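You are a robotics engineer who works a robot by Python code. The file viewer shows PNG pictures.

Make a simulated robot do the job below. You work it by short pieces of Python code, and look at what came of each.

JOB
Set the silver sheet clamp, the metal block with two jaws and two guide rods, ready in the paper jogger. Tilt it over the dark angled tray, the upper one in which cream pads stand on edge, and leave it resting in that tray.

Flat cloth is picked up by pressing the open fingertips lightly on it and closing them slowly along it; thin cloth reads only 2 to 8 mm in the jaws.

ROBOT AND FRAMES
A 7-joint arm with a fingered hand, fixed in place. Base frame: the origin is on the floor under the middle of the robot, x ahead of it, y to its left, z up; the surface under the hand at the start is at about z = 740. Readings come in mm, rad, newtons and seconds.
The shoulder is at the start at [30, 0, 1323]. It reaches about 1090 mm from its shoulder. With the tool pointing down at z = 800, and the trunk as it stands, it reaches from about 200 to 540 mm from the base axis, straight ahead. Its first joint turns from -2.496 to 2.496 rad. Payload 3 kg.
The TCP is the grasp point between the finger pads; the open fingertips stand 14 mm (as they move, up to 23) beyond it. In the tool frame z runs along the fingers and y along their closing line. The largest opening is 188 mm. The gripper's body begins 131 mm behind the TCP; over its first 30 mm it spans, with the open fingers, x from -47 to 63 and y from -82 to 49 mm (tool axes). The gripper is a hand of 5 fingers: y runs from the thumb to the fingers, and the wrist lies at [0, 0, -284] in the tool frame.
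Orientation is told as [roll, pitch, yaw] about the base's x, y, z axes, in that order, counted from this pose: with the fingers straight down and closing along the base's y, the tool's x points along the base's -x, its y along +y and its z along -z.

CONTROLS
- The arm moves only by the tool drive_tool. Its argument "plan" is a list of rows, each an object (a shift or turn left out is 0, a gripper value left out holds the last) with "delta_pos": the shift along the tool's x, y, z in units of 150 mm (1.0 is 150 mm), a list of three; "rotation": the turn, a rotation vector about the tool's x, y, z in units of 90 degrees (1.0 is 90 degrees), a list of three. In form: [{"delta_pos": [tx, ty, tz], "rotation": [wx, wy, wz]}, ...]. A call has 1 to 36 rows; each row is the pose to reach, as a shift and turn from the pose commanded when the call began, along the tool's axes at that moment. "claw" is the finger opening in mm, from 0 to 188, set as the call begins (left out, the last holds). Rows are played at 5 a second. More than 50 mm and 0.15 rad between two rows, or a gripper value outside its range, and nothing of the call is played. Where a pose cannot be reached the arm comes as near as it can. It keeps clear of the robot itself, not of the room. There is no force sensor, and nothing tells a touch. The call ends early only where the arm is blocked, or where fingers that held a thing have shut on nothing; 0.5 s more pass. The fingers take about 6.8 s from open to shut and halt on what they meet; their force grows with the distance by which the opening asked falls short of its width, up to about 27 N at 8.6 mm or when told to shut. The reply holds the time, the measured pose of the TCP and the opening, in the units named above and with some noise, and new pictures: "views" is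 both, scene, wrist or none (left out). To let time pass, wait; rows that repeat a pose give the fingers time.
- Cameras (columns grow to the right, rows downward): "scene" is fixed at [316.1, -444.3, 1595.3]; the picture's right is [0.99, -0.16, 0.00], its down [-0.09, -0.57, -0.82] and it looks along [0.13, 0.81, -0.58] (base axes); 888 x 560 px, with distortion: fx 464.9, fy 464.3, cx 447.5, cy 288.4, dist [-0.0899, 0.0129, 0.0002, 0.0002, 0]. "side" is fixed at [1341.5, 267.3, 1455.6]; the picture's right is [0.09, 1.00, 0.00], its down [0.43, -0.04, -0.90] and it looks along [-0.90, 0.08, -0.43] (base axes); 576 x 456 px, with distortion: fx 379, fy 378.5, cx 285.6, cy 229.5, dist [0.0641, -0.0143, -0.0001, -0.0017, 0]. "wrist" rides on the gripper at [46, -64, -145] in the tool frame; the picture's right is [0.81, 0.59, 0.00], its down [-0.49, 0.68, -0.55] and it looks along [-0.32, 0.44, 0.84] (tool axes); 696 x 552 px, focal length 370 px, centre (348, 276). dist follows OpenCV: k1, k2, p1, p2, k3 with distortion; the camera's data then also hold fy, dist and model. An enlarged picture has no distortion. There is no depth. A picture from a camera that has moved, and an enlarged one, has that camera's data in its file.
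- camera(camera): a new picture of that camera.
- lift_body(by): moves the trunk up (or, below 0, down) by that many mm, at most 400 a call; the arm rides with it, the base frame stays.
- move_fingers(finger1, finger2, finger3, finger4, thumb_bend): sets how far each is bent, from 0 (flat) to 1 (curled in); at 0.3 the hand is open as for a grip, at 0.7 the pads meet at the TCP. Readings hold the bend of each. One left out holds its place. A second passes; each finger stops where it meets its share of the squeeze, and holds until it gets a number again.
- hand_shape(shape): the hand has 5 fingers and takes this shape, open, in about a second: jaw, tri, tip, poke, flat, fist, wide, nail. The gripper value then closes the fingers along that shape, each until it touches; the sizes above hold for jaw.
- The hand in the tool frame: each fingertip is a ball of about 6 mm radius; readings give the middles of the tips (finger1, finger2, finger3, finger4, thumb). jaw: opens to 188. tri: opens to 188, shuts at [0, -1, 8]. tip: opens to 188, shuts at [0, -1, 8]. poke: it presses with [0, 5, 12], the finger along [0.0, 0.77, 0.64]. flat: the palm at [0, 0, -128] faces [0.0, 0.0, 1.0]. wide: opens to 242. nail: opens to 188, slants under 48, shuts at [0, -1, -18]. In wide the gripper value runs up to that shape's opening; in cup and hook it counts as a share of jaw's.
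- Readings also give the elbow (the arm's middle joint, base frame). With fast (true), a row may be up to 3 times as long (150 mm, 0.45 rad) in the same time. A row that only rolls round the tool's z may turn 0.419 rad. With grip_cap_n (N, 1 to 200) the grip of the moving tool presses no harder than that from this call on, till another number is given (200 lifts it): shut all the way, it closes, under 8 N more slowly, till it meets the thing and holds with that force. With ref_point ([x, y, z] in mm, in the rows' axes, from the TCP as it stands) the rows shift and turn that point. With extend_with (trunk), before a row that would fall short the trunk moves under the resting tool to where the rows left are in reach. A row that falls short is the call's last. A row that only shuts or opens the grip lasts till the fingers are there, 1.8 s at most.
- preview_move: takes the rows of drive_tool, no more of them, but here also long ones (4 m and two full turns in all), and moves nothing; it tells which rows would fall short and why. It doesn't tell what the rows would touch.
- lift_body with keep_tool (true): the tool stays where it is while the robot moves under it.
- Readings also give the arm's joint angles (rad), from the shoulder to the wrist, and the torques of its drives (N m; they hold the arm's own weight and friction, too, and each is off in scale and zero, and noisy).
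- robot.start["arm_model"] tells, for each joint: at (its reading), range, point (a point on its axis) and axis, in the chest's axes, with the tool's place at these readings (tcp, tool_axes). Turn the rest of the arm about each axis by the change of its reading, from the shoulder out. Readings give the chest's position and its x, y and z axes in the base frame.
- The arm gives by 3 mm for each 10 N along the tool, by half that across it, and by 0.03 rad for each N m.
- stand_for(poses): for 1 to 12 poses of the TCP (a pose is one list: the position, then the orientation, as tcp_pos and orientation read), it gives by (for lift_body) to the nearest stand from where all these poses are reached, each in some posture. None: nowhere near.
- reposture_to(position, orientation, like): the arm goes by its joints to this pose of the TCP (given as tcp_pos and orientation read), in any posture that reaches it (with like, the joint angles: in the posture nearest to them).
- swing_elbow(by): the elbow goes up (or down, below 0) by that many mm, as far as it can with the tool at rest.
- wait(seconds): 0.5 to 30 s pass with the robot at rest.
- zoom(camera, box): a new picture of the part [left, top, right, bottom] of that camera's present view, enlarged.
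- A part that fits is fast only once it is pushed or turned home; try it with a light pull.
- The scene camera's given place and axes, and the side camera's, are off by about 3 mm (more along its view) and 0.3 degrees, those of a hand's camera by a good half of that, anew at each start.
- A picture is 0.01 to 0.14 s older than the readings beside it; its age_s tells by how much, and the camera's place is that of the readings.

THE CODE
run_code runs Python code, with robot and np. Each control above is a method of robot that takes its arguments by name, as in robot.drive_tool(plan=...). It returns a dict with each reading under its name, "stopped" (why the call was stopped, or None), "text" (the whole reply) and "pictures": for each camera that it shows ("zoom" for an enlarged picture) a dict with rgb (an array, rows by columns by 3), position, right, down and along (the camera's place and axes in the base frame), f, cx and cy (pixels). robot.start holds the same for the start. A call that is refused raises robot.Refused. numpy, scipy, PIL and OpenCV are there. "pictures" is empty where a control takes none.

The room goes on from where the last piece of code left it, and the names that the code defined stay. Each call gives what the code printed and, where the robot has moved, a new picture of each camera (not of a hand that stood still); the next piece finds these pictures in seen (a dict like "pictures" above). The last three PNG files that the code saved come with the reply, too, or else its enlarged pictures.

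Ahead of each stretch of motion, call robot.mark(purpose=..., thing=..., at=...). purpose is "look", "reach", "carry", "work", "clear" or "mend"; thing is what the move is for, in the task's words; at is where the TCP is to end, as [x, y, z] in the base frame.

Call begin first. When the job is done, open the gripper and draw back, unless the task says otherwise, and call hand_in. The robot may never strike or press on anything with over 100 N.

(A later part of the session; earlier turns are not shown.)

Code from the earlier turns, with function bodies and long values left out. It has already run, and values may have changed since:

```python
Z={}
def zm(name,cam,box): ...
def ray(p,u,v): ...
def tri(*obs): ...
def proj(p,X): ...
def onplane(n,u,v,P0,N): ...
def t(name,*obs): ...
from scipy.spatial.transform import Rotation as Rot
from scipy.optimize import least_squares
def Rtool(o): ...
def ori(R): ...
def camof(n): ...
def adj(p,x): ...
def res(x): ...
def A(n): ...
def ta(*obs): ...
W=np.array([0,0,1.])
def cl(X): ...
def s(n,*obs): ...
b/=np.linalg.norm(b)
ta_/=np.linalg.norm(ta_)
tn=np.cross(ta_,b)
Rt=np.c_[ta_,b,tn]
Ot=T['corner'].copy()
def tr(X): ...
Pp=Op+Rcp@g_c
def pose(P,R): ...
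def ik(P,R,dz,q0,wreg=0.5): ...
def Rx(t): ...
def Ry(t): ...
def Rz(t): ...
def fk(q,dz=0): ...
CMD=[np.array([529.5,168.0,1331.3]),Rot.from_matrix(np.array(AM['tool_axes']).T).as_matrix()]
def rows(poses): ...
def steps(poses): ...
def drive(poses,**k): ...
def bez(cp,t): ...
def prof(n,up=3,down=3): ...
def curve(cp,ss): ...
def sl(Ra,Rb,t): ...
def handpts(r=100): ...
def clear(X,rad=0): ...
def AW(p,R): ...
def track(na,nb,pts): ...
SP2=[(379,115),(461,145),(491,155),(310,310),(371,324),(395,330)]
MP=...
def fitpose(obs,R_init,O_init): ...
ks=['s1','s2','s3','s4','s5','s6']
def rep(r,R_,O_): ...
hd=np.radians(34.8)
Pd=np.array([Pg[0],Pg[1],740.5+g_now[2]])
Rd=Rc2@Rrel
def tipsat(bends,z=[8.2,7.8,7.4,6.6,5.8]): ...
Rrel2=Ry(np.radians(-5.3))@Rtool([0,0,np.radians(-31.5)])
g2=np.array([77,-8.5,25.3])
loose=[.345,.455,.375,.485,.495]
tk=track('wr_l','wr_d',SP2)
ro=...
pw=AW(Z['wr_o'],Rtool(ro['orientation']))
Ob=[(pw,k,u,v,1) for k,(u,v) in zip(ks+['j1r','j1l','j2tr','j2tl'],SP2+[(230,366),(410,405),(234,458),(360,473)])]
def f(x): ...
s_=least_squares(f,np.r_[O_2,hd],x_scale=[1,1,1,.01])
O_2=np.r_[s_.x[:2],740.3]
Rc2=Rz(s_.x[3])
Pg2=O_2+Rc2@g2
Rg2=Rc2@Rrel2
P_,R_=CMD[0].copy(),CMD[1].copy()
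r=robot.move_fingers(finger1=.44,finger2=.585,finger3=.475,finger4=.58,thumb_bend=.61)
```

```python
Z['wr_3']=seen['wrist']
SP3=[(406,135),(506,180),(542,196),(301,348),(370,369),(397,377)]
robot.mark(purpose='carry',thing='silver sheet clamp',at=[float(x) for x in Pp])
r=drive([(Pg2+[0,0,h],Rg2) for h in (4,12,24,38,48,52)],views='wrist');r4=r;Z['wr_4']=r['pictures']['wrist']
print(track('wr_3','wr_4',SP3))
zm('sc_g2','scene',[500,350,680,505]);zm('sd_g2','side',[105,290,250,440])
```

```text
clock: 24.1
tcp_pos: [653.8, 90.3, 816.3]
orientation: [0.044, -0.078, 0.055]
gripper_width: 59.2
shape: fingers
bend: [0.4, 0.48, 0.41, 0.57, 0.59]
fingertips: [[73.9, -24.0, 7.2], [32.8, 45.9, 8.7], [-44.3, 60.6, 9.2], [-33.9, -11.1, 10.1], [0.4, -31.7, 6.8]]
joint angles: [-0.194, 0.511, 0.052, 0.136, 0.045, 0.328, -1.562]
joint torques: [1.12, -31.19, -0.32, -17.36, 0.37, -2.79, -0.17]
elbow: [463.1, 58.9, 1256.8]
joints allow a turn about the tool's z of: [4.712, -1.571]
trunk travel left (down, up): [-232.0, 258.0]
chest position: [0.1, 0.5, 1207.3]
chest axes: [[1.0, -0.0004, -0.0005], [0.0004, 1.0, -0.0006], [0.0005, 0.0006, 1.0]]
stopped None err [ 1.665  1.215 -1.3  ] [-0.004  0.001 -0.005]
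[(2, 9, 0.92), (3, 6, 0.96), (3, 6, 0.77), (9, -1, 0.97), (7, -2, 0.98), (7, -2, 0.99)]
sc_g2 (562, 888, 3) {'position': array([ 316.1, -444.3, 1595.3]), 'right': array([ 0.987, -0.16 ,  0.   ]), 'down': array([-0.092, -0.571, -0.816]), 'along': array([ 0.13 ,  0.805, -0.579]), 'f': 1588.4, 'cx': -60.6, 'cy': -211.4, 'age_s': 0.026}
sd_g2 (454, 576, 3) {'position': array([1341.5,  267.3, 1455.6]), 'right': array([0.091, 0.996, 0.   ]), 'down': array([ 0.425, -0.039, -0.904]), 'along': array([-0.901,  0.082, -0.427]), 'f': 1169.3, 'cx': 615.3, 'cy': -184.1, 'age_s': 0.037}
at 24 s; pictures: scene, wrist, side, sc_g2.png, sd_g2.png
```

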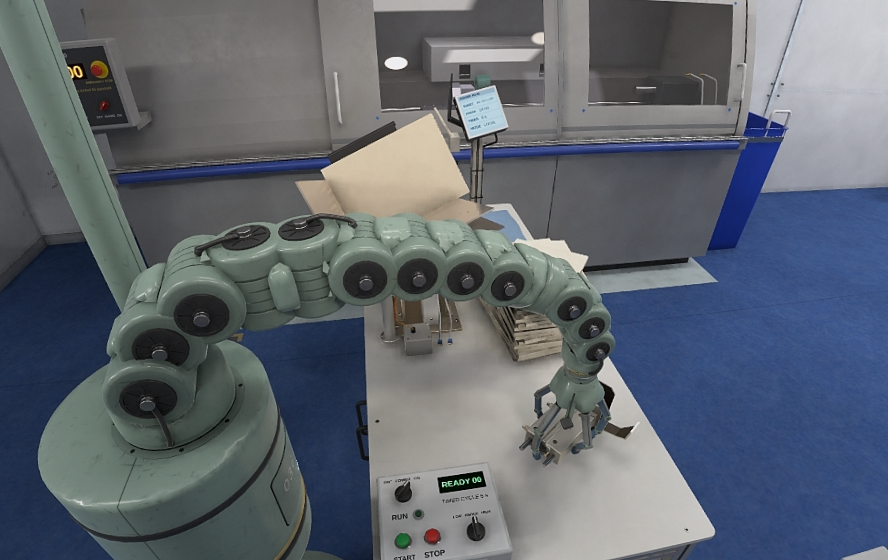

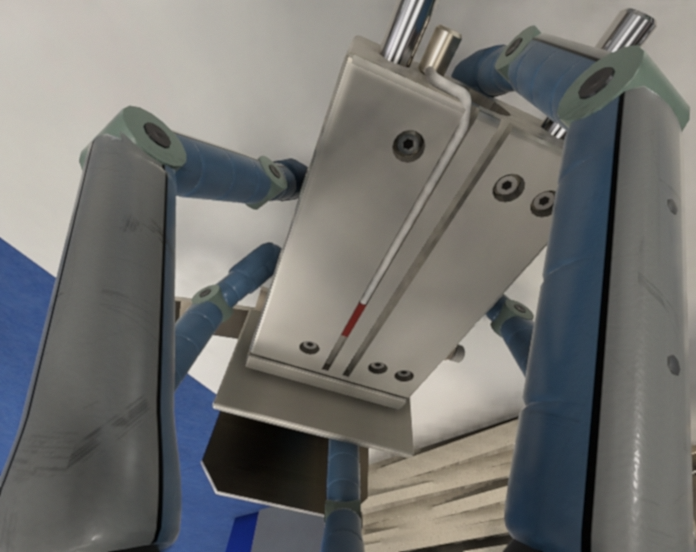

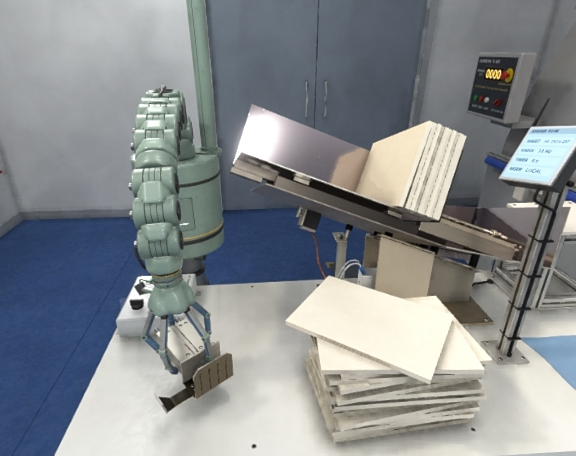

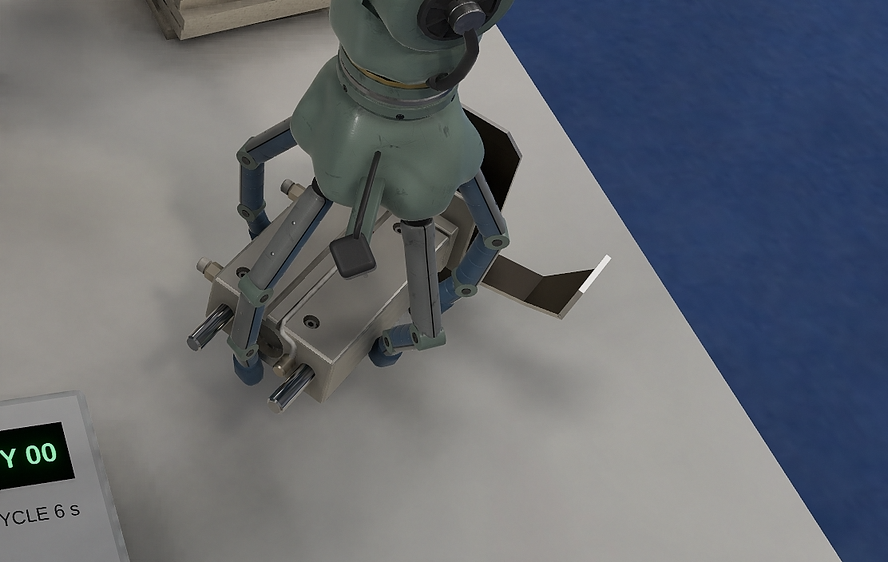

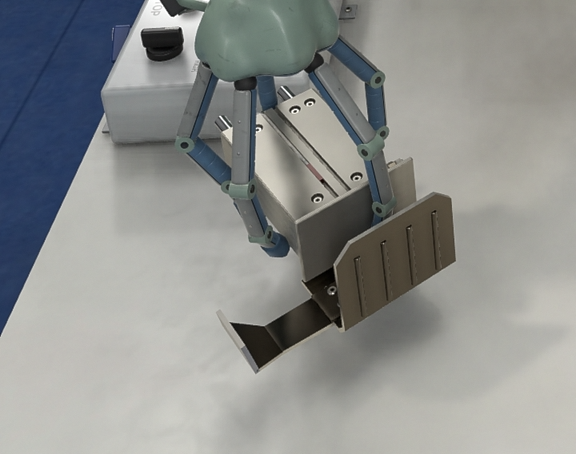

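```python
SP4=[(408,145),(509,186),(545,202),(310,347),(377,367),(404,375)]
Rh=Rtool(r4['orientation']);Ph=np.array(r4['tcp_pos'])
pw=AW(Z['wr_4'],Rh)
ow=[(pw,k,u,v,1) for k,(u,v) in zip(ks+['j1r','j1l','j2tr','j2tl'],SP4+[(213,407),(415,455),(215,492),(358,516)])]
R2,O2=fitpose(ow,Rc2,O_2+[0,0,50]);rep(r4,R2,O2)
pc,pd=A('sc_g2'),A('sd_g2')
oe=[(pc,'s1',311,321,1),(pc,'s3',243,272,1),(pc,'tf',609,259,1),(pc,'rodr',275,404,1),(pc,'rodl',194,344,1),(pd,'s2',295,110,1),(pd,'s3',310,102,1),(pd,'s4',318,198,1),(pd,'s5',356,176,1),(pd,'j1r',296,222,1),(pd,'j1l',412,158,1),(pd,'j2tl',433,192,1),(pd,'j2tr',347,241,1),(pd,'j2l',451,197,1),(pd,'j2r',335,265,1)]
R3,O3=fitpose(oe,Rc2,O_2+[0,0,50]);rep(r4,R3,O3)
```

```text
rms 2.8629875562038634
rpy [ 0.212  3.328 37.107] O [582.649  54.599 798.673] tcp in clamp [ 77.127 -14.371  22.195]
[[  4.269   6.728   3.875]
 [ 76.796  41.922  12.744]
 [148.281  11.233  23.179]
 [100.319 -42.563  15.73 ]
 [ 60.308 -40.559  13.106]]
rms 1.093484659120564
rpy [ 1.607  2.224 36.292] O [584.118  58.692 794.902] tcp in clamp [ 73.986 -15.081  24.72 ]
[[  0.497   4.554   7.316]
 [ 72.677  40.946  13.879]
 [144.777  11.508  23.668]
 [ 97.445 -43.107  18.504]
 [ 57.367 -41.717  16.618]]
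at 24 s; pictures: none, as the robot has not moved
```

```python
Rcl=sl(R2,R3,.6);g_h=np.array([74.8,-14.9,24.0]);Rrel=Rcl.T@Rh
def boxpts(lo,hi,n=3):return np.array(np.meshgrid(*[np.linspace(l,h,n) for l,h in zip(lo,hi)])).reshape(3,-1).T
CP=np.vstack([boxpts([0,-40,23],[134,40,57]),boxpts([14,-30,0],[175,30,14]),boxpts([-33,-32,35],[0,32,45]),boxpts([126,-46,11],[192,46,93]),boxpts([146,-113,22],[186,-105,53]),boxpts([150,-85,11],[180,-46,14]),boxpts([10,40,34],[109,58,44])])
def hand_for(Oc,Rcc):return Oc+Rcc@g_h,Rcc@Rrel
def clamp_of(P,R):Rcc=R@Rrel.T;return P-Rcc@g_h,Rcc
RcB=np.c_[-ta_,-b,tn];OB=Ot+Rt@np.array([192+2.5,381-113-3,0])
Pp,Rp=hand_for(OB,RcB);print(Pp,ori(Rp))
Ppre=Pp+Rt@[25,-18,55]
H=handpts(80)
def split(Ra,Rb):
    za,zb=Ra[:,2],Rb[:,2];dn=np.array([0,0,-1.])
    def tl(z):c=np.cross(dn,z);return c/np.linalg.norm(c)*np.arccos(dn@z)
    va,vb=tl(za),tl(zb)
    ya=ori(Rot.from_rotvec(-va).as_matrix()@Ra)[2];yb=ori(Rot.from_rotvec(-vb).as_matrix()@Rb)[2]
    return va,vb,ya,yb
tiltv=np.cross(W,tn);tiltv=tiltv/np.linalg.norm(tiltv)*np.arccos(tn[2])
Rlev=Rot.from_rotvec(-tiltv).as_matrix()@Rp
def sm(x):x=np.clip(x,0,1);return x*x*(3-2*x)
def carry(S,c1,c2,n=32):
    ss=prof(n,4,7);Ps_=curve([S,c1,c2,Ppre],ss)
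    return [(P,Rot.from_rotvec(tiltv*sm((t_-.55)/.43)).as_matrix()@sl(Rg2,Rlev,.5*sm(t_/.97)+.5*min(1,t_/.97))) for P,t_ in zip(Ps_,ss)]
def check(path,dz,q):
    for P,R in path:
        q,e,er=ik(P,R,dz,q);Oc,Rcc=clamp_of(P,R)
        print(P.round(),q.round(2),round(e,1),'clamp',list(clear(Oc+CP@Rcc.T).values()),'hand',min(clear(P+H[:,:3]@R.T,H[:,3]).values()),'arm',min(clear(fk(q,dz)[2][:-1],65).values()))
S=CMD[0]+[0,0,200]
path3=carry(S,[715,110,1340],[560,470,1420]);check(path3,0,np.array(r4['joint angles']));print(steps(path3)[1:].max(0))
```

```text
[ 372.773  493.685 1114.921] [0.165 0.416 2.633]
[ 653.   89. 1023.] [-0.19  0.51  0.05  0.14  0.05  0.33 -1.58] 0.0 clamp [185, 191, 326, 427] hand 134 arm 122
[ 655.   91. 1034.] [-0.19  0.5   0.05  0.13  0.05  0.34 -1.6 ] 0.0 clamp [178, 185, 324, 424] hand 134 arm 125
[ 658.   93. 1051.] [-0.18  0.49  0.04  0.13  0.05  0.35 -1.63] 0.0 clamp [167, 177, 322, 419] hand 135 arm 131
[ 661.   96. 1074.] [-0.18  0.48  0.04  0.13  0.05  0.37 -1.68] 0.0 clamp [154, 166, 320, 412] hand 131 arm 139
[ 664.  103. 1101.] [-0.17  0.47  0.03  0.12  0.06  0.4  -1.74] 0.0 clamp [139, 154, 319, 400] hand 117 arm 151
[ 666.  112. 1128.] [-0.17  0.46  0.02  0.1   0.07  0.43 -1.81] 0.0 clamp [123, 140, 320, 386] hand 106 arm 163
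[ 666.  123. 1155.] [-0.16  0.46  0.01  0.09  0.08  0.45 -1.88] 0.0 clamp [105, 127, 321, 370] hand 93 arm 172
[ 665.  136. 1180.] [-0.17  0.45  0.    0.07  0.08  0.49 -1.95] 0.0 clamp [90, 114, 323, 355] hand 81 arm 181
[ 663.  152. 1204.] [-0.17  0.45 -0.01  0.04  0.09  0.52 -2.02] 0.0 clamp [78, 95, 326, 340] hand 70 arm 189
[ 659.  169. 1227.] [-0.19  0.46 -0.01  0.01  0.1   0.56 -2.1 ] 0.0 clamp [72, 80, 329, 327] hand 58 arm 197
[ 653.  188. 1247.] [-0.21  0.47 -0.01 -0.03  0.11  0.61 -2.17] 0.0 clamp [70, 72, 330, 315] hand 52 arm 206
[ 645.  209. 1265.] [-0.27  0.5   0.01 -0.1   0.12  0.67 -2.25] 1.0 clamp [67, 72, 330, 306] hand 50 arm 212
[ 636.  231. 1281.] [-0.31  0.49  0.01 -0.1   0.13  0.68 -2.33] 3.5 clamp [64, 79, 327, 298] hand 47 arm 217
[ 626.  254. 1294.] [-0.34  0.48  0.01 -0.1   0.13  0.68 -2.41] 5.8 clamp [62, 90, 315, 284] hand 43 arm 221
[ 614.  278. 1305.] [-0.38  0.47  0.01 -0.09  0.14  0.68 -2.5 ] 7.9 clamp [65, 93, 299, 263] hand 43 arm 222
[ 600.  302. 1312.] [-0.42  0.46  0.01 -0.08  0.14  0.68 -2.58] 9.6 clamp [67, 98, 282, 241] hand 48 arm 220
[ 585.  326. 1317.] [-0.46  0.46  0.01 -0.08  0.14  0.68 -2.66] 10.9 clamp [70, 105, 264, 214] hand 55 arm 217
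[ 569.  350. 1319.] [-0.52  0.46  0.01 -0.07  0.12  0.68 -2.73] 10.9 clamp [74, 113, 244, 182] hand 61 arm 210
[ 552.  372. 1318.] [-0.58  0.46  0.   -0.07  0.07  0.68 -2.8 ] 9.9 clamp [77, 110, 224, 151] hand 67 arm 201
[ 534.  394. 1313.] [-0.66  0.46  0.   -0.07  0.01  0.68 -2.87] 8.6 clamp [81, 111, 203, 124] hand 72 arm 190
[ 516.  415. 1306.] [-0.74  0.46 -0.   -0.08 -0.06  0.68 -2.93] 7.3 clamp [84, 115, 182, 105] hand 76 arm 178
[ 497.  433. 1296.] [-0.82  0.47 -0.01 -0.08 -0.14  0.68 -2.98] 6.3 clamp [86, 119, 161, 88] hand 80 arm 166
[ 477.  450. 1283.] [-0.85  0.48 -0.04 -0.08 -0.21  0.68 -3.  ] 5.8 clamp [84, 122, 141, 73] hand 82 arm 155
[ 457.  464. 1268.] [-0.85  0.49 -0.09 -0.08 -0.27  0.68 -3.  ] 6.5 clamp [81, 124, 121, 60] hand 83 arm 147
[ 438.  476. 1250.] [-0.88  0.5  -0.12 -0.06 -0.32  0.67 -3.  ] 7.6 clamp [78, 124, 101, 50] hand 77 arm 142
[ 421.  485. 1234.] [-0.91  0.5  -0.13 -0.05 -0.36  0.66 -3.  ] 8.5 clamp [75, 123, 84, 42] hand 71 arm 135
[ 407.  490. 1218.] [-0.94  0.51 -0.14 -0.04 -0.38  0.65 -3.  ] 9.0 clamp [72, 120, 69, 36] hand 66 arm 128
[ 396.  494. 1205.] [-0.96  0.52 -0.15 -0.04 -0.4   0.65 -3.  ] 9.0 clamp [67, 115, 56, 32] hand 59 arm 116
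[ 387.  497. 1194.] [-0.97  0.52 -0.15 -0.04 -0.4   0.65 -3.  ] 8.6 clamp [63, 111, 46, 28] hand 52 arm 107
[ 380.  498. 1186.] [-1.    0.53 -0.13 -0.05 -0.41  0.65 -3.  ] 7.2 clamp [59, 107, 37, 24] hand 48 arm 100
[ 376.  499. 1181.] [-1.02  0.54 -0.13 -0.05 -0.41  0.65 -3.  ] 6.3 clamp [56, 104, 31, 21] hand 45 arm 96
[ 374.  499. 1178.] [-1.03  0.54 -0.12 -0.05 -0.41  0.65 -3.  ] 5.8 clamp [55, 103, 27, 20] hand 44 arm 93
[28.62   0.127]
at 24 s; pictures: none, as the robot has not moved
```

```python
OPT={'A':(np.c_[b,-ta_,tn],[75,381-195,0],-1.4),'B2':(np.c_[-ta_,-b,tn],[194.5,381-116,0],-2.9),'B2+':(np.c_[-ta_,-b,tn],[194.5,381-116,0],2.9),'C':(np.c_[-b,ta_,tn],[116,381-36,0],1.7),'B':(np.c_[ta_,b,tn],[36,381-75,0],.1)}
for k,(Rcc,o,q7) in OPT.items():
    P,R=hand_for(Ot+Rt@np.array(o),Rcc)
    for dz in (-100,-50,0,50):
        for off in ([0,0,0],[25,-18,55],[30,-25,100]):
            q,e,er=ik(P+Rt@off,R,dz,np.array([-1.1,.5,-.08,.05,-.4,.55,q7]),.1);print(k,dz,off[2],q.round(2),round(e,1),round(er,1),min(clear(fk(q,dz)[2][:-1],65).values()))
```

```text
A -100 0 [-1.05  0.36 -0.17  0.22 -0.32  0.44 -1.2 ] 0.0 0.0 39
A -100 55 [-1.08  0.34 -0.15  0.19 -0.32  0.49 -1.28] 0.0 0.0 94
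A -100 100 [-1.12  0.33 -0.14  0.15 -0.33  0.54 -1.32] 0.0 0.0 132
A -50 0 [-1.03  0.39 -0.19  0.22 -0.34  0.41 -1.14] 0.0 0.0 39
A -50 55 [-1.06  0.36 -0.17  0.2  -0.32  0.45 -1.22] 0.0 0.0 94
A -50 100 [-1.1   0.35 -0.15  0.18 -0.32  0.5  -1.25] 0.0 0.0 132
A 0 0 [-0.99  0.43 -0.22  0.21 -0.37  0.39 -1.07] 0.0 0.0 39
A 0 55 [-1.03  0.39 -0.19  0.21 -0.34  0.42 -1.16] 0.0 0.0 94
A 0 100 [-1.08  0.37 -0.17  0.19 -0.32  0.46 -1.19] 0.0 0.0 132
A 50 0 [-0.98  0.47 -0.22  0.2  -0.43  0.38 -1.02] 0.0 0.0 39
A 50 55 [-1.01  0.42 -0.21  0.2  -0.37  0.4  -1.1 ] 0.0 0.0 94
A 50 100 [-1.05  0.4  -0.19  0.2  -0.34  0.43 -1.13] 0.0 0.0 132
B2 -100 0 [-0.99  0.51 -0.15 -0.04 -0.39  0.66 -3.  ] 5.7 1.2 34
B2 -100 55 [-0.96  0.47 -0.17 -0.03 -0.36  0.68 -3.  ] 14.2 3.0 68
B2 -100 100 [-1.04  0.43 -0.14 -0.01 -0.35  0.68 -3.  ] 20.7 4.5 96
B2 -50 0 [-1.03  0.55 -0.12 -0.05 -0.41  0.65 -3.  ] 3.0 0.6 50
B2 -50 55 [-0.99  0.5  -0.15 -0.04 -0.39  0.67 -3.  ] 9.0 1.9 88
B2 -50 100 [-1.04  0.47 -0.14 -0.03 -0.37  0.68 -3.  ] 13.9 3.0 112
B2 0 0 [-1.08  0.58 -0.09 -0.07 -0.42  0.63 -3.  ] 2.4 0.5 49
B2 0 55 [-1.03  0.54 -0.12 -0.05 -0.41  0.65 -3.  ] 5.8 1.2 93
B2 0 100 [-1.06  0.51 -0.12 -0.05 -0.4   0.67 -3.  ] 9.3 1.9 129
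B2 50 0 [-1.13  0.62 -0.05 -0.08 -0.42  0.61 -3.  ] 4.2 0.9 52
B2 50 55 [-1.08  0.58 -0.09 -0.06 -0.42  0.63 -3.  ] 4.8 1.0 92
B2 50 100 [-1.1   0.55 -0.09 -0.06 -0.41  0.65 -3.  ] 6.6 1.4 128
B2+ -100 0 [-1.52  0.56  0.22 -0.11 -0.41  0.68  3.  ] 8.8 2.2 42
B2+ -100 55 [-1.48  0.5   0.18 -0.08 -0.49  0.68  3.  ] 13.6 3.4 74
B2+ -100 100 [-1.52  0.46  0.18 -0.06 -0.53  0.68  3.  ] 20.3 5.2 102
B2+ -50 0 [-1.55  0.61  0.25 -0.15 -0.32  0.68  3.  ] 9.8 2.5 47
B2+ -50 55 [-1.51  0.55  0.21 -0.11 -0.43  0.68  3.  ] 11.1 2.8 84
B2+ -50 100 [-1.54  0.51  0.21 -0.08 -0.48  0.68  3.  ] 15.9 4.1 115
B2+ 0 0 [-1.58  0.65  0.29 -0.15 -0.22  0.66  3.  ] 14.1 3.7 62
B2+ 0 55 [-1.53  0.6   0.23 -0.14 -0.35  0.68  3.  ] 11.3 2.8 91
B2+ 0 100 [-1.56  0.55  0.23 -0.11 -0.41  0.68  3.  ] 14.0 3.6 126
B2+ 50 0 [-1.65  0.65  0.34 -0.1  -0.16  0.59  3.  ] 19.6 5.6 78
B2+ 50 55 [-1.52  0.65  0.25 -0.17 -0.26  0.68  3.  ] 14.7 3.7 99
B2+ 50 100 [-1.58  0.61  0.26 -0.15 -0.32  0.68  3.  ] 14.9 3.8 134
C -100 0 [-1.3   0.54 -0.01 -0.05 -0.57  0.68  1.67] 8.7 1.9 34
C -100 55 [-1.34  0.48  0.01 -0.02 -0.59  0.68  1.65] 15.3 3.5 82
C -100 100 [-1.39  0.45  0.03  0.   -0.6   0.68  1.65] 22.5 5.3 109
C -50 0 [-1.27  0.58 -0.03 -0.08 -0.58  0.68  1.69] 7.9 1.7 33
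C -50 55 [-1.31  0.53 -0.   -0.04 -0.58  0.68  1.67] 11.7 2.6 79
C -50 100 [-1.36  0.49  0.01 -0.02 -0.58  0.68  1.67] 17.2 3.9 118
C 0 0 [-1.26  0.62 -0.03 -0.1  -0.57  0.66  1.72] 9.5 2.0 36
C 0 55 [-1.28  0.57 -0.02 -0.08 -0.58  0.68  1.68] 10.4 2.2 79
C 0 100 [-1.33  0.53 -0.01 -0.05 -0.57  0.68  1.69] 13.9 3.1 117
C 50 0 [-1.26  0.65 -0.03 -0.09 -0.55  0.63  1.76] 12.9 2.7 42
C 50 55 [-1.26  0.61 -0.03 -0.1  -0.57  0.67  1.71] 11.5 2.4 81
C 50 100 [-1.3   0.58 -0.02 -0.08 -0.57  0.68  1.71] 12.9 2.7 117
B -100 0 [-1.21  0.49 -0.09  0.04 -0.6   0.59  0.28] 0.0 0.0 25
B -100 55 [-1.27  0.5  -0.06 -0.03 -0.66  0.66  0.12] 0.0 0.0 69
B -100 100 [-1.38  0.49 -0.01 -0.05 -0.7   0.68  0.05] 5.2 1.2 92
B -50 0 [-1.22  0.53 -0.09  0.03 -0.61  0.57  0.32] 0.0 0.0 25
B -50 55 [-1.24  0.51 -0.08  0.   -0.63  0.62  0.22] 0.0 0.0 69
B -50 100 [-1.35  0.53 -0.03 -0.07 -0.69  0.68  0.07] 1.1 0.2 102
B 0 0 [-1.25  0.57 -0.07  0.01 -0.63  0.56  0.33] 0.0 0.0 25
B 0 55 [-1.24  0.53 -0.07  0.01 -0.63  0.59  0.27] 0.0 0.0 69
B 0 100 [-1.3   0.54 -0.05 -0.04 -0.65  0.65  0.17] 0.0 0.0 107
B 50 0 [-1.31  0.65 -0.03 -0.07 -0.65  0.58  0.27] 0.6 0.1 26
B 50 55 [-1.27  0.58 -0.06 -0.02 -0.64  0.58  0.28] 0.0 0.0 69
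B 50 100 [-1.31  0.57 -0.05 -0.05 -0.65  0.62  0.22] 0.0 0.0 107
at 24 s; pictures: none, as the robot has not moved
```

```python
RcA=np.c_[b,-ta_,tn];OA=Ot+Rt@np.array([76,381-194,0])
Pp,Rp=hand_for(OA,RcA);print(Pp,ori(Rp))
Ppre=Pp+Rt@[22,-20,50]
Rlev=Rot.from_rotvec(-tiltv).as_matrix()@Rp
path3=carry(S,[715,110,1340],[560,440,1420],30);check(path3,0,np.array(r4['joint angles']));print(steps(path3)[1:].max(0))
```

```text
[ 345.984  473.128 1110.821] [-0.488 -0.007  1.083]
[ 653.   90. 1024.] [-0.19  0.51  0.05  0.14  0.05  0.33 -1.57] 0.0 clamp [185, 191, 326, 427] hand 133 arm 122
[ 656.   91. 1036.] [-0.19  0.5   0.05  0.14  0.05  0.34 -1.58] 0.0 clamp [178, 186, 324, 425] hand 134 arm 125
[ 658.   93. 1054.] [-0.19  0.49  0.05  0.13  0.04  0.35 -1.59] 0.0 clamp [169, 178, 321, 422] hand 134 arm 131
[ 662.   97. 1078.] [-0.19  0.48  0.04  0.13  0.04  0.37 -1.6 ] 0.0 clamp [156, 169, 319, 418] hand 128 arm 140
[ 665.  104. 1108.] [-0.19  0.46  0.04  0.12  0.04  0.39 -1.62] 0.0 clamp [134, 156, 316, 409] hand 114 arm 152
[ 666.  114. 1138.] [-0.19  0.45  0.03  0.11  0.04  0.42 -1.63] 0.0 clamp [114, 140, 314, 397] hand 101 arm 163
[ 666.  126. 1167.] [-0.2   0.44  0.03  0.11  0.05  0.44 -1.65] 0.0 clamp [98, 127, 313, 383] hand 86 arm 171
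[ 664.  141. 1194.] [-0.21  0.43  0.02  0.09  0.05  0.46 -1.67] 0.0 clamp [85, 116, 312, 368] hand 74 arm 180
[ 660.  158. 1219.] [-0.23  0.42  0.01  0.08  0.06  0.49 -1.68] 0.0 clamp [75, 108, 311, 352] hand 62 arm 189
[ 653.  178. 1243.] [-0.25  0.41  0.    0.07  0.06  0.51 -1.69] 0.0 clamp [73, 103, 310, 336] hand 54 arm 197
[ 645.  199. 1264.] [-0.27  0.4  -0.    0.07  0.07  0.53 -1.7 ] 0.0 clamp [71, 98, 308, 318] hand 53 arm 205
[ 634.  222. 1281.] [-0.29  0.4  -0.01  0.06  0.08  0.54 -1.7 ] 0.0 clamp [65, 95, 306, 301] hand 51 arm 212
[ 621.  247. 1296.] [-0.32  0.39 -0.02  0.06  0.09  0.55 -1.71] 0.0 clamp [56, 93, 301, 281] hand 50 arm 218
[ 606.  272. 1307.] [-0.35  0.38 -0.03  0.06  0.1   0.55 -1.71] 0.0 clamp [45, 96, 293, 260] hand 57 arm 223
[ 589.  297. 1314.] [-0.38  0.37 -0.04  0.07  0.11  0.55 -1.71] 0.0 clamp [43, 105, 284, 236] hand 45 arm 227
[ 571.  322. 1317.] [-0.4   0.36 -0.06  0.08  0.12  0.54 -1.71] 0.0 clamp [52, 106, 272, 211] hand 41 arm 230
[ 551.  346. 1316.] [-0.43  0.35 -0.08  0.11  0.13  0.52 -1.7 ] 0.0 clamp [56, 103, 257, 185] hand 45 arm 233
[ 530.  368. 1312.] [-0.46  0.33 -0.12  0.13  0.12  0.5  -1.67] 0.0 clamp [60, 101, 240, 161] hand 52 arm 237
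[ 509.  389. 1304.] [-0.5   0.32 -0.15  0.15  0.1   0.47 -1.63] 0.0 clamp [62, 105, 221, 139] hand 59 arm 242
[ 487.  408. 1293.] [-0.54  0.32 -0.2   0.17  0.06  0.46 -1.57] 0.0 clamp [64, 111, 199, 118] hand 65 arm 246
[ 464.  425. 1279.] [-0.58  0.32 -0.23  0.18  0.02  0.45 -1.5 ] 0.0 clamp [69, 117, 177, 99] hand 68 arm 243
[ 442.  439. 1263.] [-0.63  0.33 -0.27  0.18 -0.04  0.45 -1.43] 0.0 clamp [71, 119, 153, 81] hand 69 arm 217
[ 420.  451. 1245.] [-0.68  0.34 -0.29  0.18 -0.1   0.45 -1.35] 0.0 clamp [72, 120, 129, 65] hand 68 arm 189
[ 401.  459. 1227.] [-0.73  0.36 -0.31  0.18 -0.15  0.45 -1.29] 0.0 clamp [70, 118, 107, 53] hand 65 arm 163
[ 385.  465. 1211.] [-0.76  0.37 -0.32  0.17 -0.18  0.46 -1.24] 0.0 clamp [66, 114, 89, 43] hand 61 arm 140
[ 372.  469. 1198.] [-0.78  0.38 -0.33  0.17 -0.21  0.46 -1.21] 0.0 clamp [62, 110, 73, 36] hand 56 arm 122
[ 361.  472. 1186.] [-0.79  0.39 -0.34  0.17 -0.21  0.45 -1.19] 0.0 clamp [58, 106, 60, 30] hand 46 arm 109
[ 354.  473. 1178.] [-0.8   0.39 -0.34  0.18 -0.22  0.45 -1.16] 0.0 clamp [54, 102, 50, 25] hand 36 arm 99
[ 349.  474. 1172.] [-0.81  0.39 -0.34  0.18 -0.22  0.45 -1.15] 0.0 clamp [51, 99, 43, 22] hand 30 arm 92
[ 346.  475. 1169.] [-0.81  0.4  -0.35  0.18 -0.22  0.45 -1.14] 0.0 clamp [50, 98, 40, 21] hand 26 arm 89
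[31.081  0.089]
at 24 s; pictures: none, as the robot has not moved
```

```python
robot.mark(purpose='carry',thing='silver sheet clamp',at=[float(x) for x in Pp])
r=robot.lift_body(by=200);print(r['text']);r5=r;CMD[0]=CMD[0]+[0,0,200]
Z['wr_5']=robot.camera(camera='wrist')['pictures']['wrist'];print(track('wr_4','wr_5',SP4))
path3=carry(CMD[0],[715,110,1350],[560,440,1440],30)
print(steps(path3).max(0),robot.preview_move(plan=rows(path3))['text'])
def zat(name,cam,X,hw,hh):
    u,v=proj(cam+'0',X)[0];return zm(name,cam,[int(u-hw),int(v-hh),int(u+hw),int(v+hh)])
zat('sc_5','scene',CMD[0],95,70);zat('sd_5','side',CMD[0],70,55)
```

```text
clock: 27.0
tcp_pos: [653.7, 91.0, 1017.7]
orientation: [0.052, -0.077, 0.058]
gripper_width: 59.0
shape: fingers
bend: [0.4, 0.48, 0.41, 0.57, 0.6]
fingertips: [[73.9, -24.0, 7.2], [34.1, 46.9, 8.6], [-44.3, 60.6, 9.2], [-33.0, -10.8, 10.9], [-0.1, -29.3, 7.3]]
joint angles: [-0.215, 0.513, 0.068, 0.134, 0.054, 0.328, -1.58]
joint torques: [0.29, -29.82, -0.42, -16.78, 0.66, -1.93, -0.21]
elbow: [465.7, 57.4, 1457.3]
trunk travel left (down, up): [-432.0, 58.0]
chest position: [0.4, 0.3, 1410.1]
chest axes: [[1.0, 0.0, -0.0007], [0.0, 1.0, 0.0], [0.0007, 0.0, 1.0]]
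[(3, 2, 0.9), (3, 2, 0.96), (2, 2, 0.87), (1, 1, 0.99), (1, 1, 1.0), (1, 1, 1.0)]
[31.732  0.089] every row is in reach
fingertips at the last pose, as now bent (base frame): [[334.0, 399.0, 1172.0], [298.0, 463.0, 1138.0], [324.0, 538.0, 1133.0], [375.0, 498.0, 1165.0], [373.0, 462.0, 1176.0]]
sc_5 (562, 888, 3) {'position': array([ 316.1, -444.3, 1595.3]), 'right': array([ 0.987, -0.16 ,  0.   ]), 'down': array([-0.092, -0.571, -0.816]), 'along': array([ 0.13 ,  0.805, -0.579]), 'f': 1802.0, 'cx': -115.7, 'cy': -25.7, 'age_s': 0.015}
sd_5 (454, 576, 3) {'position': array([1341.5,  267.3, 1455.6]), 'right': array([0.091, 0.996, 0.   ]), 'down': array([ 0.425, -0.039, -0.904]), 'along': array([-0.901,  0.082, -0.427]), 'f': 1572.3, 'cx': 764.5, 'cy': 10.5, 'age_s': 0.025}
at 27 s; pictures: scene, wrist, side, sc_5.png, sd_5.png
```

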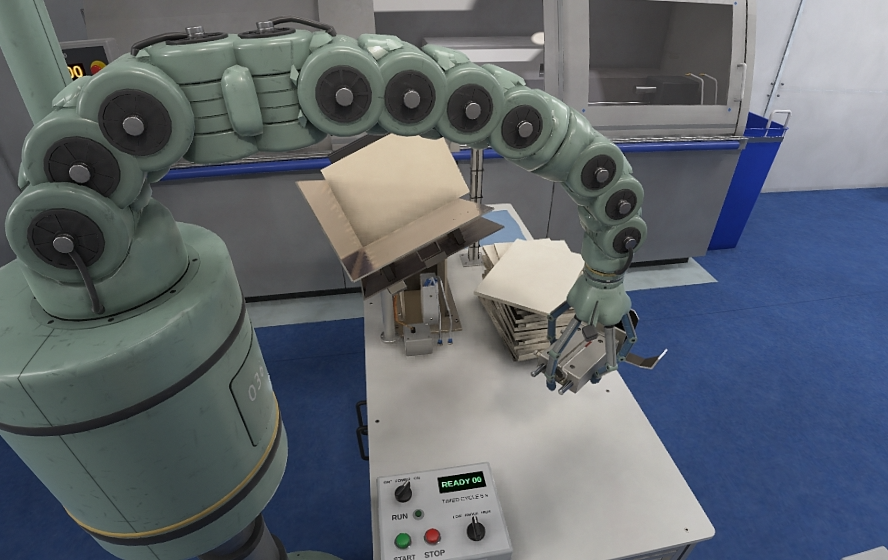

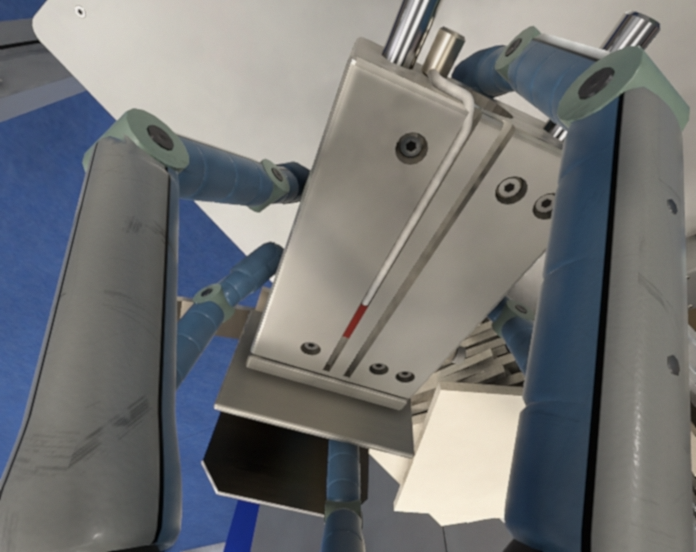

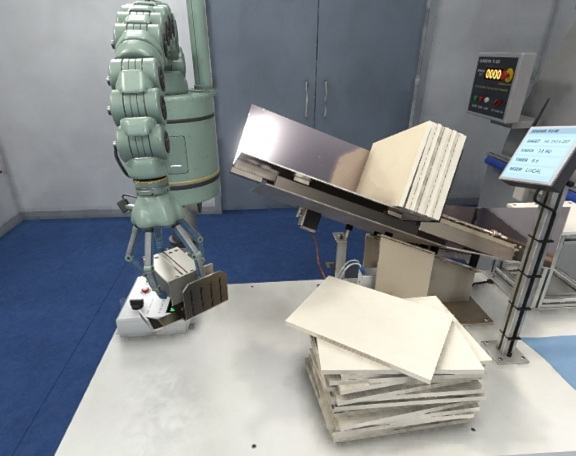

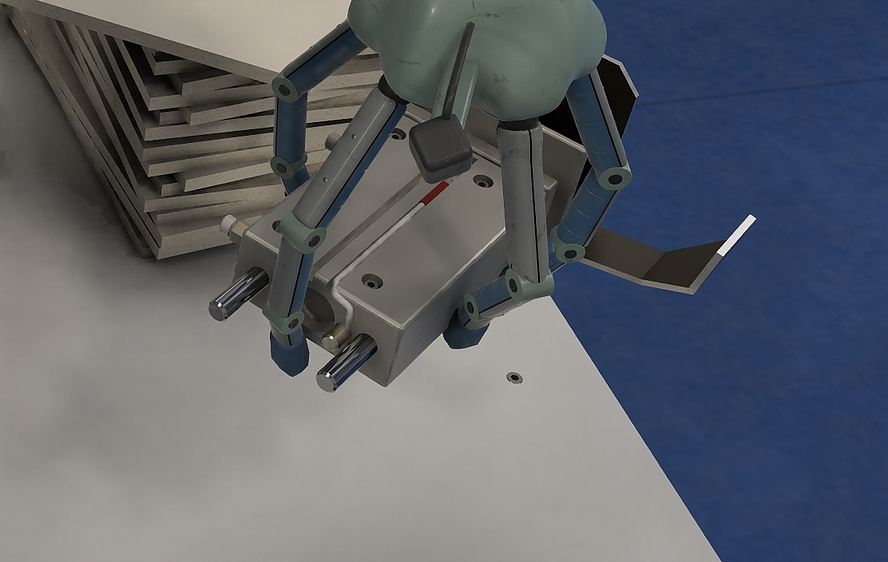

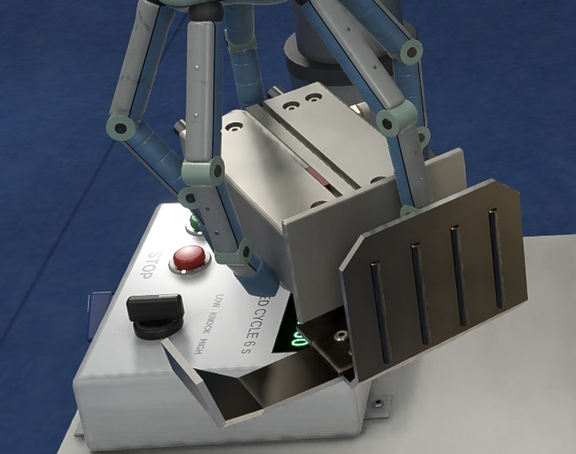

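```python
robot.mark(purpose='carry',thing='silver sheet clamp',at=[float(x) for x in Pp])
r=drive(path3,views='wrist');r6=r;Z['wr_6']=r['pictures']['wrist'];print(track('wr_4','wr_6',SP4))
zat('sc_6','scene',CMD[0]+[0,0,20],85,60);zat('sd_6','side',CMD[0]+[0,20,20],70,55)
```

```text
clock: 33.5
tcp_pos: [348.3, 474.1, 1169.2]
orientation: [-0.486, -0.005, 1.08]
gripper_width: 58.5
shape: fingers
bend: [0.4, 0.48, 0.41, 0.58, 0.61]
fingertips: [[73.6, -23.5, 7.4], [34.7, 47.9, 9.0], [-44.0, 60.9, 9.3], [-31.8, -9.6, 10.0], [0.1, -29.0, 8.4]]
joint angles: [-0.583, 0.419, -0.482, 0.108, -0.188, 0.508, -1.126]
joint torques: [0.74, -25.53, 5.29, -14.75, -2.02, 1.21, -0.26]
elbow: [172.4, 362.3, 1538.2]
joints allow a turn about the tool's z of: [4.014, -1.745]
trunk travel left (down, up): [-432.0, 58.0]
chest position: [0.9, 0.5, 1401.0]
chest axes: [[1.0, 0.0, -0.0003], [0.0, 1.0, -0.0003], [0.0003, 0.0003, 1.0]]
stopped None err [ 2.282 -0.599  0.228] [-0.001  0.002 -0.003]
[(3, 5, 0.74), (3, 5, 0.67), (0, -11, 0.47), (4, 1, 0.95), (3, 2, 0.95), (3, 2, 0.96)]
sc_6 (562, 888, 3) {'position': array([ 316.1, -444.3, 1595.3]), 'right': array([ 0.987, -0.16 ,  0.   ]), 'down': array([-0.092, -0.571, -0.816]), 'along': array([ 0.13 ,  0.805, -0.579]), 'f': 2122.7, 'cx': 702.7, 'cy': 714.7, 'age_s': 0.033}
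sd_6 (454, 576, 3) {'position': array([1341.5,  267.3, 1455.6]), 'right': array([0.091, 0.996, 0.   ]), 'down': array([ 0.425, -0.039, -0.904]), 'along': array([-0.901,  0.082, -0.427]), 'f': 1565.6, 'cx': 85.1, 'cy': 516.7, 'age_s': 0.043}
at 34 s; pictures: scene, wrist, side, sc_6.png, sd_6.png
```

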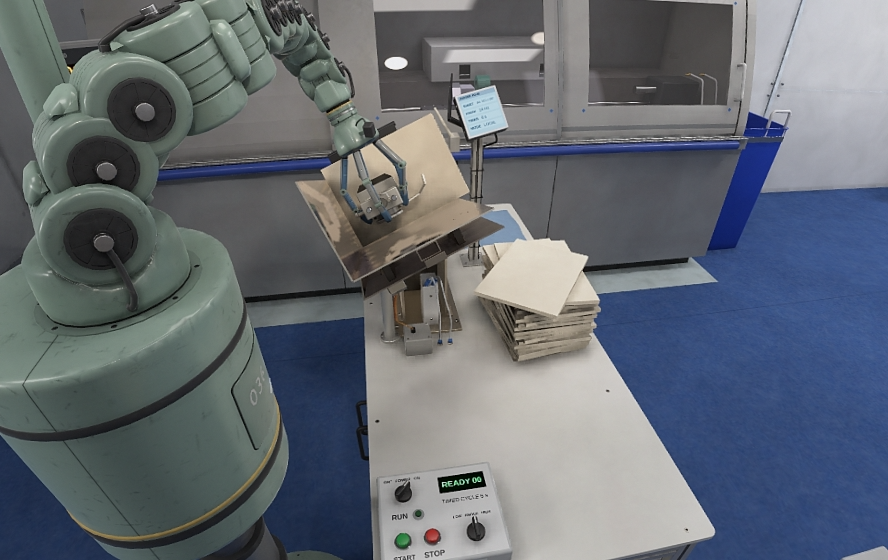

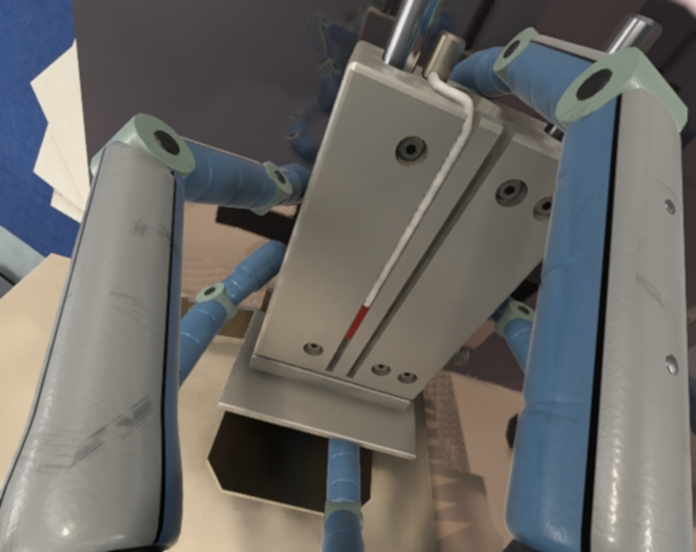

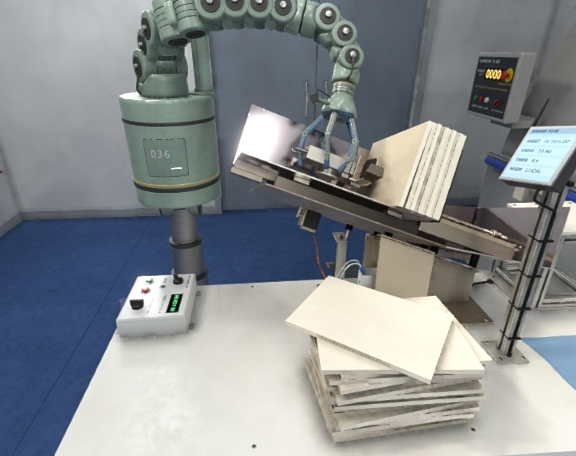

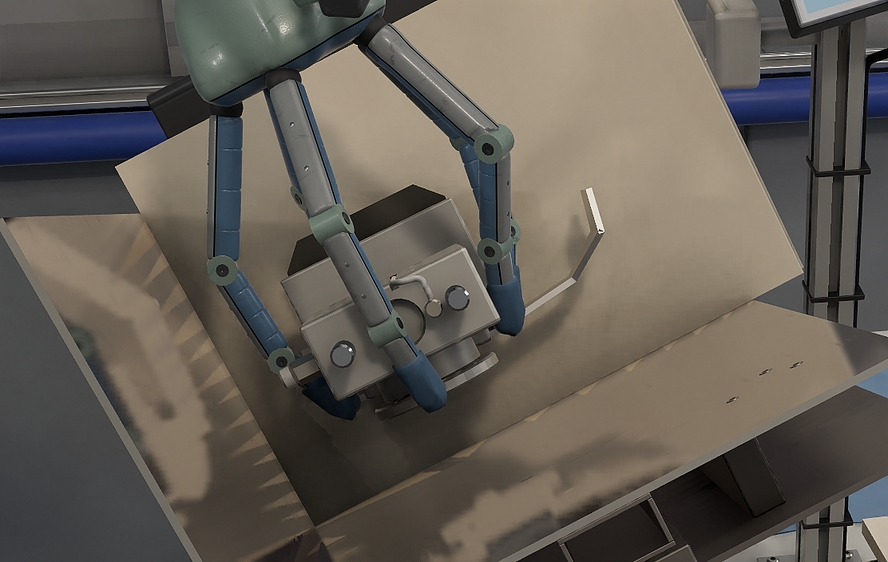

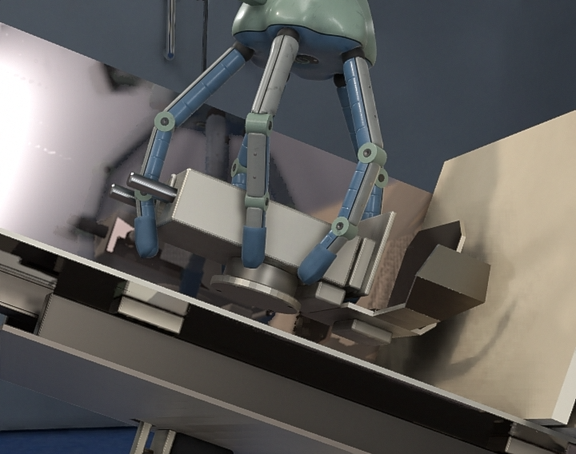

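```python
zat('sc_7','scene',CMD[0]+[0,0,5],56,40);zat('sd_7','side',CMD[0]+[0,15,0],50,40)
```

```text
sc_7 (562, 888, 3) {'position': array([ 316.1, -444.3, 1595.3]), 'right': array([ 0.987, -0.16 ,  0.   ]), 'down': array([-0.092, -0.571, -0.816]), 'along': array([ 0.13 ,  0.805, -0.579]), 'f': 3202.2, 'cx': 831.2, 'cy': 882.5, 'age_s': 0.033}
sd_7 (454, 576, 3) {'position': array([1341.5,  267.3, 1455.6]), 'right': array([0.091, 0.996, 0.   ]), 'down': array([ 0.425, -0.039, -0.904]), 'along': array([-0.901,  0.082, -0.427]), 'f': 2162.6, 'cx': 18.4, 'cy': 588.3, 'age_s': 0.043}
at 34 s; pictures: sc_7.png, sd_7.png
```

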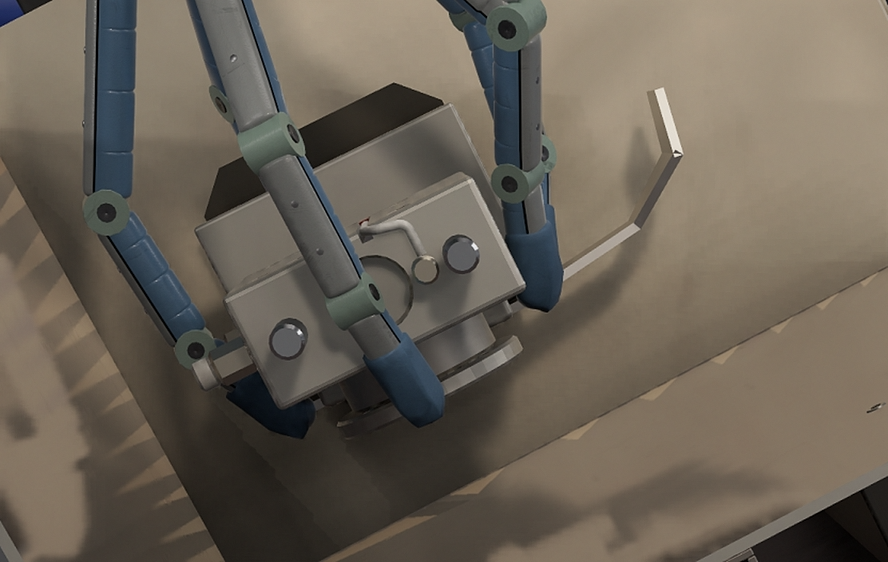

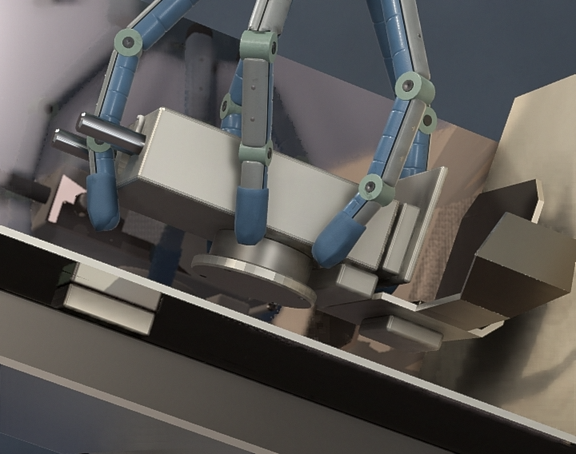

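```python
MP.update({'brt':[0,-39.3,56.6],'blt':[0,39.3,56.6],'brb':[0,-39.3,23],'blb':[0,39.3,23],'conn':[-12.7,-16.2,40.5]})
pc,pd=A('sc_7'),A('sd_7')
oe=[(pc,'rodr',461,254,1),(pc,'rodl',287,341,1),(pc,'conn',425,270,1),(pc,'j1r',452,104,1),(pc,'j1l',195,228,1),(pc,'j2tr',394,83,1),(pc,'j2tl',219,169,1),(pc,'brt',472,179,1),(pc,'blt',225,298,1),(pc,'brb',525,288,1),(pc,'blb',280,408,1),
(pd,'rodr',81,122,1),(pd,'rodl',57,137,1),(pd,'brt',163,108,1),(pd,'brb',138,176,1),(pd,'j1r',446,168,1),(pd,'j2tr',537,180,1),(pd,'j2r',542,201,1)]
Rh=Rtool(r6['orientation']);Ph=np.array(r6['tcp_pos'])
Oc,Rcc=clamp_of(Ph,Rh)
R6,O6=fitpose(oe,Rcc,Oc);rep(r6,R6,O6)
print('in tray',tr(O6),'pred',tr(Oc),'rot vs target',np.degrees(Rot.from_matrix(RcA.T@R6).as_rotvec()))
for n,u,v in [('flange rear',193,265),('flange front',316,305),('flange rear top',195,257)]:print(n,(onplane(pd,u,v,O6,R6[:,1])-O6)@R6)
for n,u,v in [('flange r',523,349),('flange l',343,438),('neck r',497,343),('neck l',350,407)]:print(n,(onplane(pc,u,v,O6+R6[:,0]*75,R6[:,0])-O6)@R6)
for vv in (-20,-30,-45):
    print(vv,[((onplane(pd,u,v,O6+R6[:,1]*vv,R6[:,1])-O6)@R6).round(1) for u,v in [(386,327),(440,348),(391,316),(336,285),(371,297),(359,333)]])
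print('pad tl now',tr(ta(('sc_6',116,166),('sd_7',516,96))[0]),'pad/wall',tr(ta(('sc_6',141,212),('sd_7',498,142))[0]))
print('pad bottom',[tr(onplane(A('sc_6'),u,v,Ot,tn)).round(1) for u,v in [(316,527),(520,422),(757,299)]])
print('k2',tr(onplane(pc,195,350,O6+R6[:,0]*70,R6[:,0])),'k1',tr(onplane(pc,106,212,O6+R6[:,0]*63,R6[:,0])),'fit',tr(onplane(pc,197,376,O6+R6[:,0]*16,R6[:,0])))
```

```text
rms 1.1603985500530998
rpy [-22.41   22.14   88.836] O [ 340.583  395.373 1164.319] tcp in clamp [ 71.213 -18.709  29.327]
[[ -1.279   1.744  10.604]
 [ 70.204  39.917  17.436]
 [142.214   7.556  28.842]
 [ 93.542 -44.624  23.564]
 [ 56.385 -43.236  19.831]]
in tray [ 95.872 169.703  44.746] pred [ 99.924 166.372  49.293] rot vs target [1.333 0.441 0.2  ]
flange rear [47.767  0.     0.821]
flange front [113.047   0.      3.911]
flange rear top [47.435  0.     4.775]
flange r [ 75.    -31.544   2.008]
flange l [75.    31.12   1.747]
neck r [ 75.    -25.09    7.174]
neck l [75.    24.788  9.345]
-20 [array([143.7, -20. ,   2.5]), array([173.4, -20. ,   2.4]), array([144.4, -20. ,   8.4]), array([113. , -20. ,  12.8]), array([131.6, -20. ,  13.5]), array([131.7, -20. ,  -4.8])]
-30 [array([140.2, -30. ,   0.8]), array([169.6, -30. ,   0.6]), array([140.8, -30. ,   6.6]), array([109.7, -30. ,  11. ]), array([128.2, -30. ,  11.6]), array([128.3, -30. ,  -6.5])]
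-45 [array([134.8, -45. ,  -1.9]), array([163.8, -45. ,  -2. ]), array([135.4, -45. ,   3.8]), array([104.8, -45. ,   8.2]), array([123. , -45. ,   8.8]), array([123.1, -45. ,  -9. ])]
pad tl now [ -0.31  385.048 211.232] pad/wall [ -0.643 383.454 184.956]
pad bottom [array([ -1.7, 389.5,  -0. ]), array([122.7, 385.8,   0. ]), array([267.4, 385.9,   0. ])]
k2 [ 37.75  239.853  91.215] k1 [ 34.895 233.211 139.309] fit [ 39.248 185.819  86.323]
at 34 s; pictures: none, as the robot has not moved
```

```python
Otar=Ot+Rt@np.array([77,187.5,-2.5])
dR=RcA@R6.T
Pf=Otar+dR@(Ph-O6)+(CMD[0]-Ph)*0.5;Rf=dR@CMD[1];print(Pf,tr(Pf),tr(CMD[0]))
P_,R_=CMD[0].copy(),CMD[1].copy();dl=(Pf-P_)@Rt
path4=[(P_+Rt@(dl*np.array([min(1,1.15*t_),t_,t_])),sl(R_,Rf,t_*1.5)) for t_ in (.07,.2,.38,.56,.71,.82,.9,.95,.98,1)]
pv=robot.preview_move(plan=rows(path4))['text'];print(pv)
if pv.startswith('every row'):
    robot.mark(purpose='carry',thing='silver sheet clamp',at=[float(x) for x in Pf])
    r=drive(path4,views='wrist');r7=r;Z['wr_7']=r['pictures']['wrist']
    SP6=[(411,150),(512,191),(314,348),(380,369),(407,377)];print(track('wr_6','wr_7',SP6))
    zat('sc_8','scene',CMD[0]+[0,0,15],56,40);zat('sd_8','side',CMD[0]+[0,15,50],50,40)
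```

```text
[ 348.081  472.161 1116.051] [ 94.658 259.011  27.285] [112.9 241.8  74. ]
every row is in reach
fingertips at the last pose, as now bent (base frame): [[337.0, 397.0, 1118.0], [299.0, 460.0, 1084.0], [326.0, 536.0, 1079.0], [375.0, 495.0, 1112.0], [374.0, 460.0, 1122.0]]
clock: 35.8
tcp_pos: [348.4, 474.0, 1117.1]
orientation: [-0.5, -0.02, 1.088]
gripper_width: 58.4
shape: fingers
bend: [0.4, 0.48, 0.41, 0.58, 0.61]
fingertips: [[73.6, -23.5, 7.4], [34.7, 47.9, 9.0], [-44.0, 60.9, 9.3], [-31.8, -9.6, 10.0], [0.1, -29.0, 8.4]]
joint angles: [-0.597, 0.45, -0.483, 0.126, -0.279, 0.469, -1.045]
joint torques: [1.3, -20.59, 5.42, -6.49, -2.13, 1.14, -0.26]
elbow: [173.7, 366.6, 1502.9]
joints allow a turn about the tool's z of: [4.014, -1.92]
trunk travel left (down, up): [-425.0, 65.0]
chest position: [0.5, 0.5, 1401.1]
chest axes: [[1.0, 0.0, 0.0], [0.0, 1.0, -0.0003], [0.0, 0.0003, 1.0]]
stopped None err [0.319 1.839 1.049] [-0.003  0.005 -0.004]
[(0, 0, 0.96), (0, 0, 0.97), (0, 0, 0.99), (0, 0, 0.99), (0, 0, 0.97)]
sc_8 (562, 888, 3) {'position': array([ 316.1, -444.3, 1595.3]), 'right': array([ 0.987, -0.16 ,  0.   ]), 'down': array([-0.092, -0.571, -0.816]), 'along': array([ 0.13 ,  0.805, -0.579]), 'f': 3216.8, 'cx': 817.9, 'cy': 758.7, 'age_s': 0.026}
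sd_8 (454, 576, 3) {'position': array([1341.5,  267.3, 1455.6]), 'right': array([0.091, 0.996, 0.   ]), 'down': array([ 0.425, -0.039, -0.904]), 'along': array([-0.901,  0.082, -0.427]), 'f': 2160.5, 'cx': 24.1, 'cy': 582.2, 'age_s': 0.037}
at 36 s; pictures: scene, wrist, side, sc_8.png, sd_8.png
```

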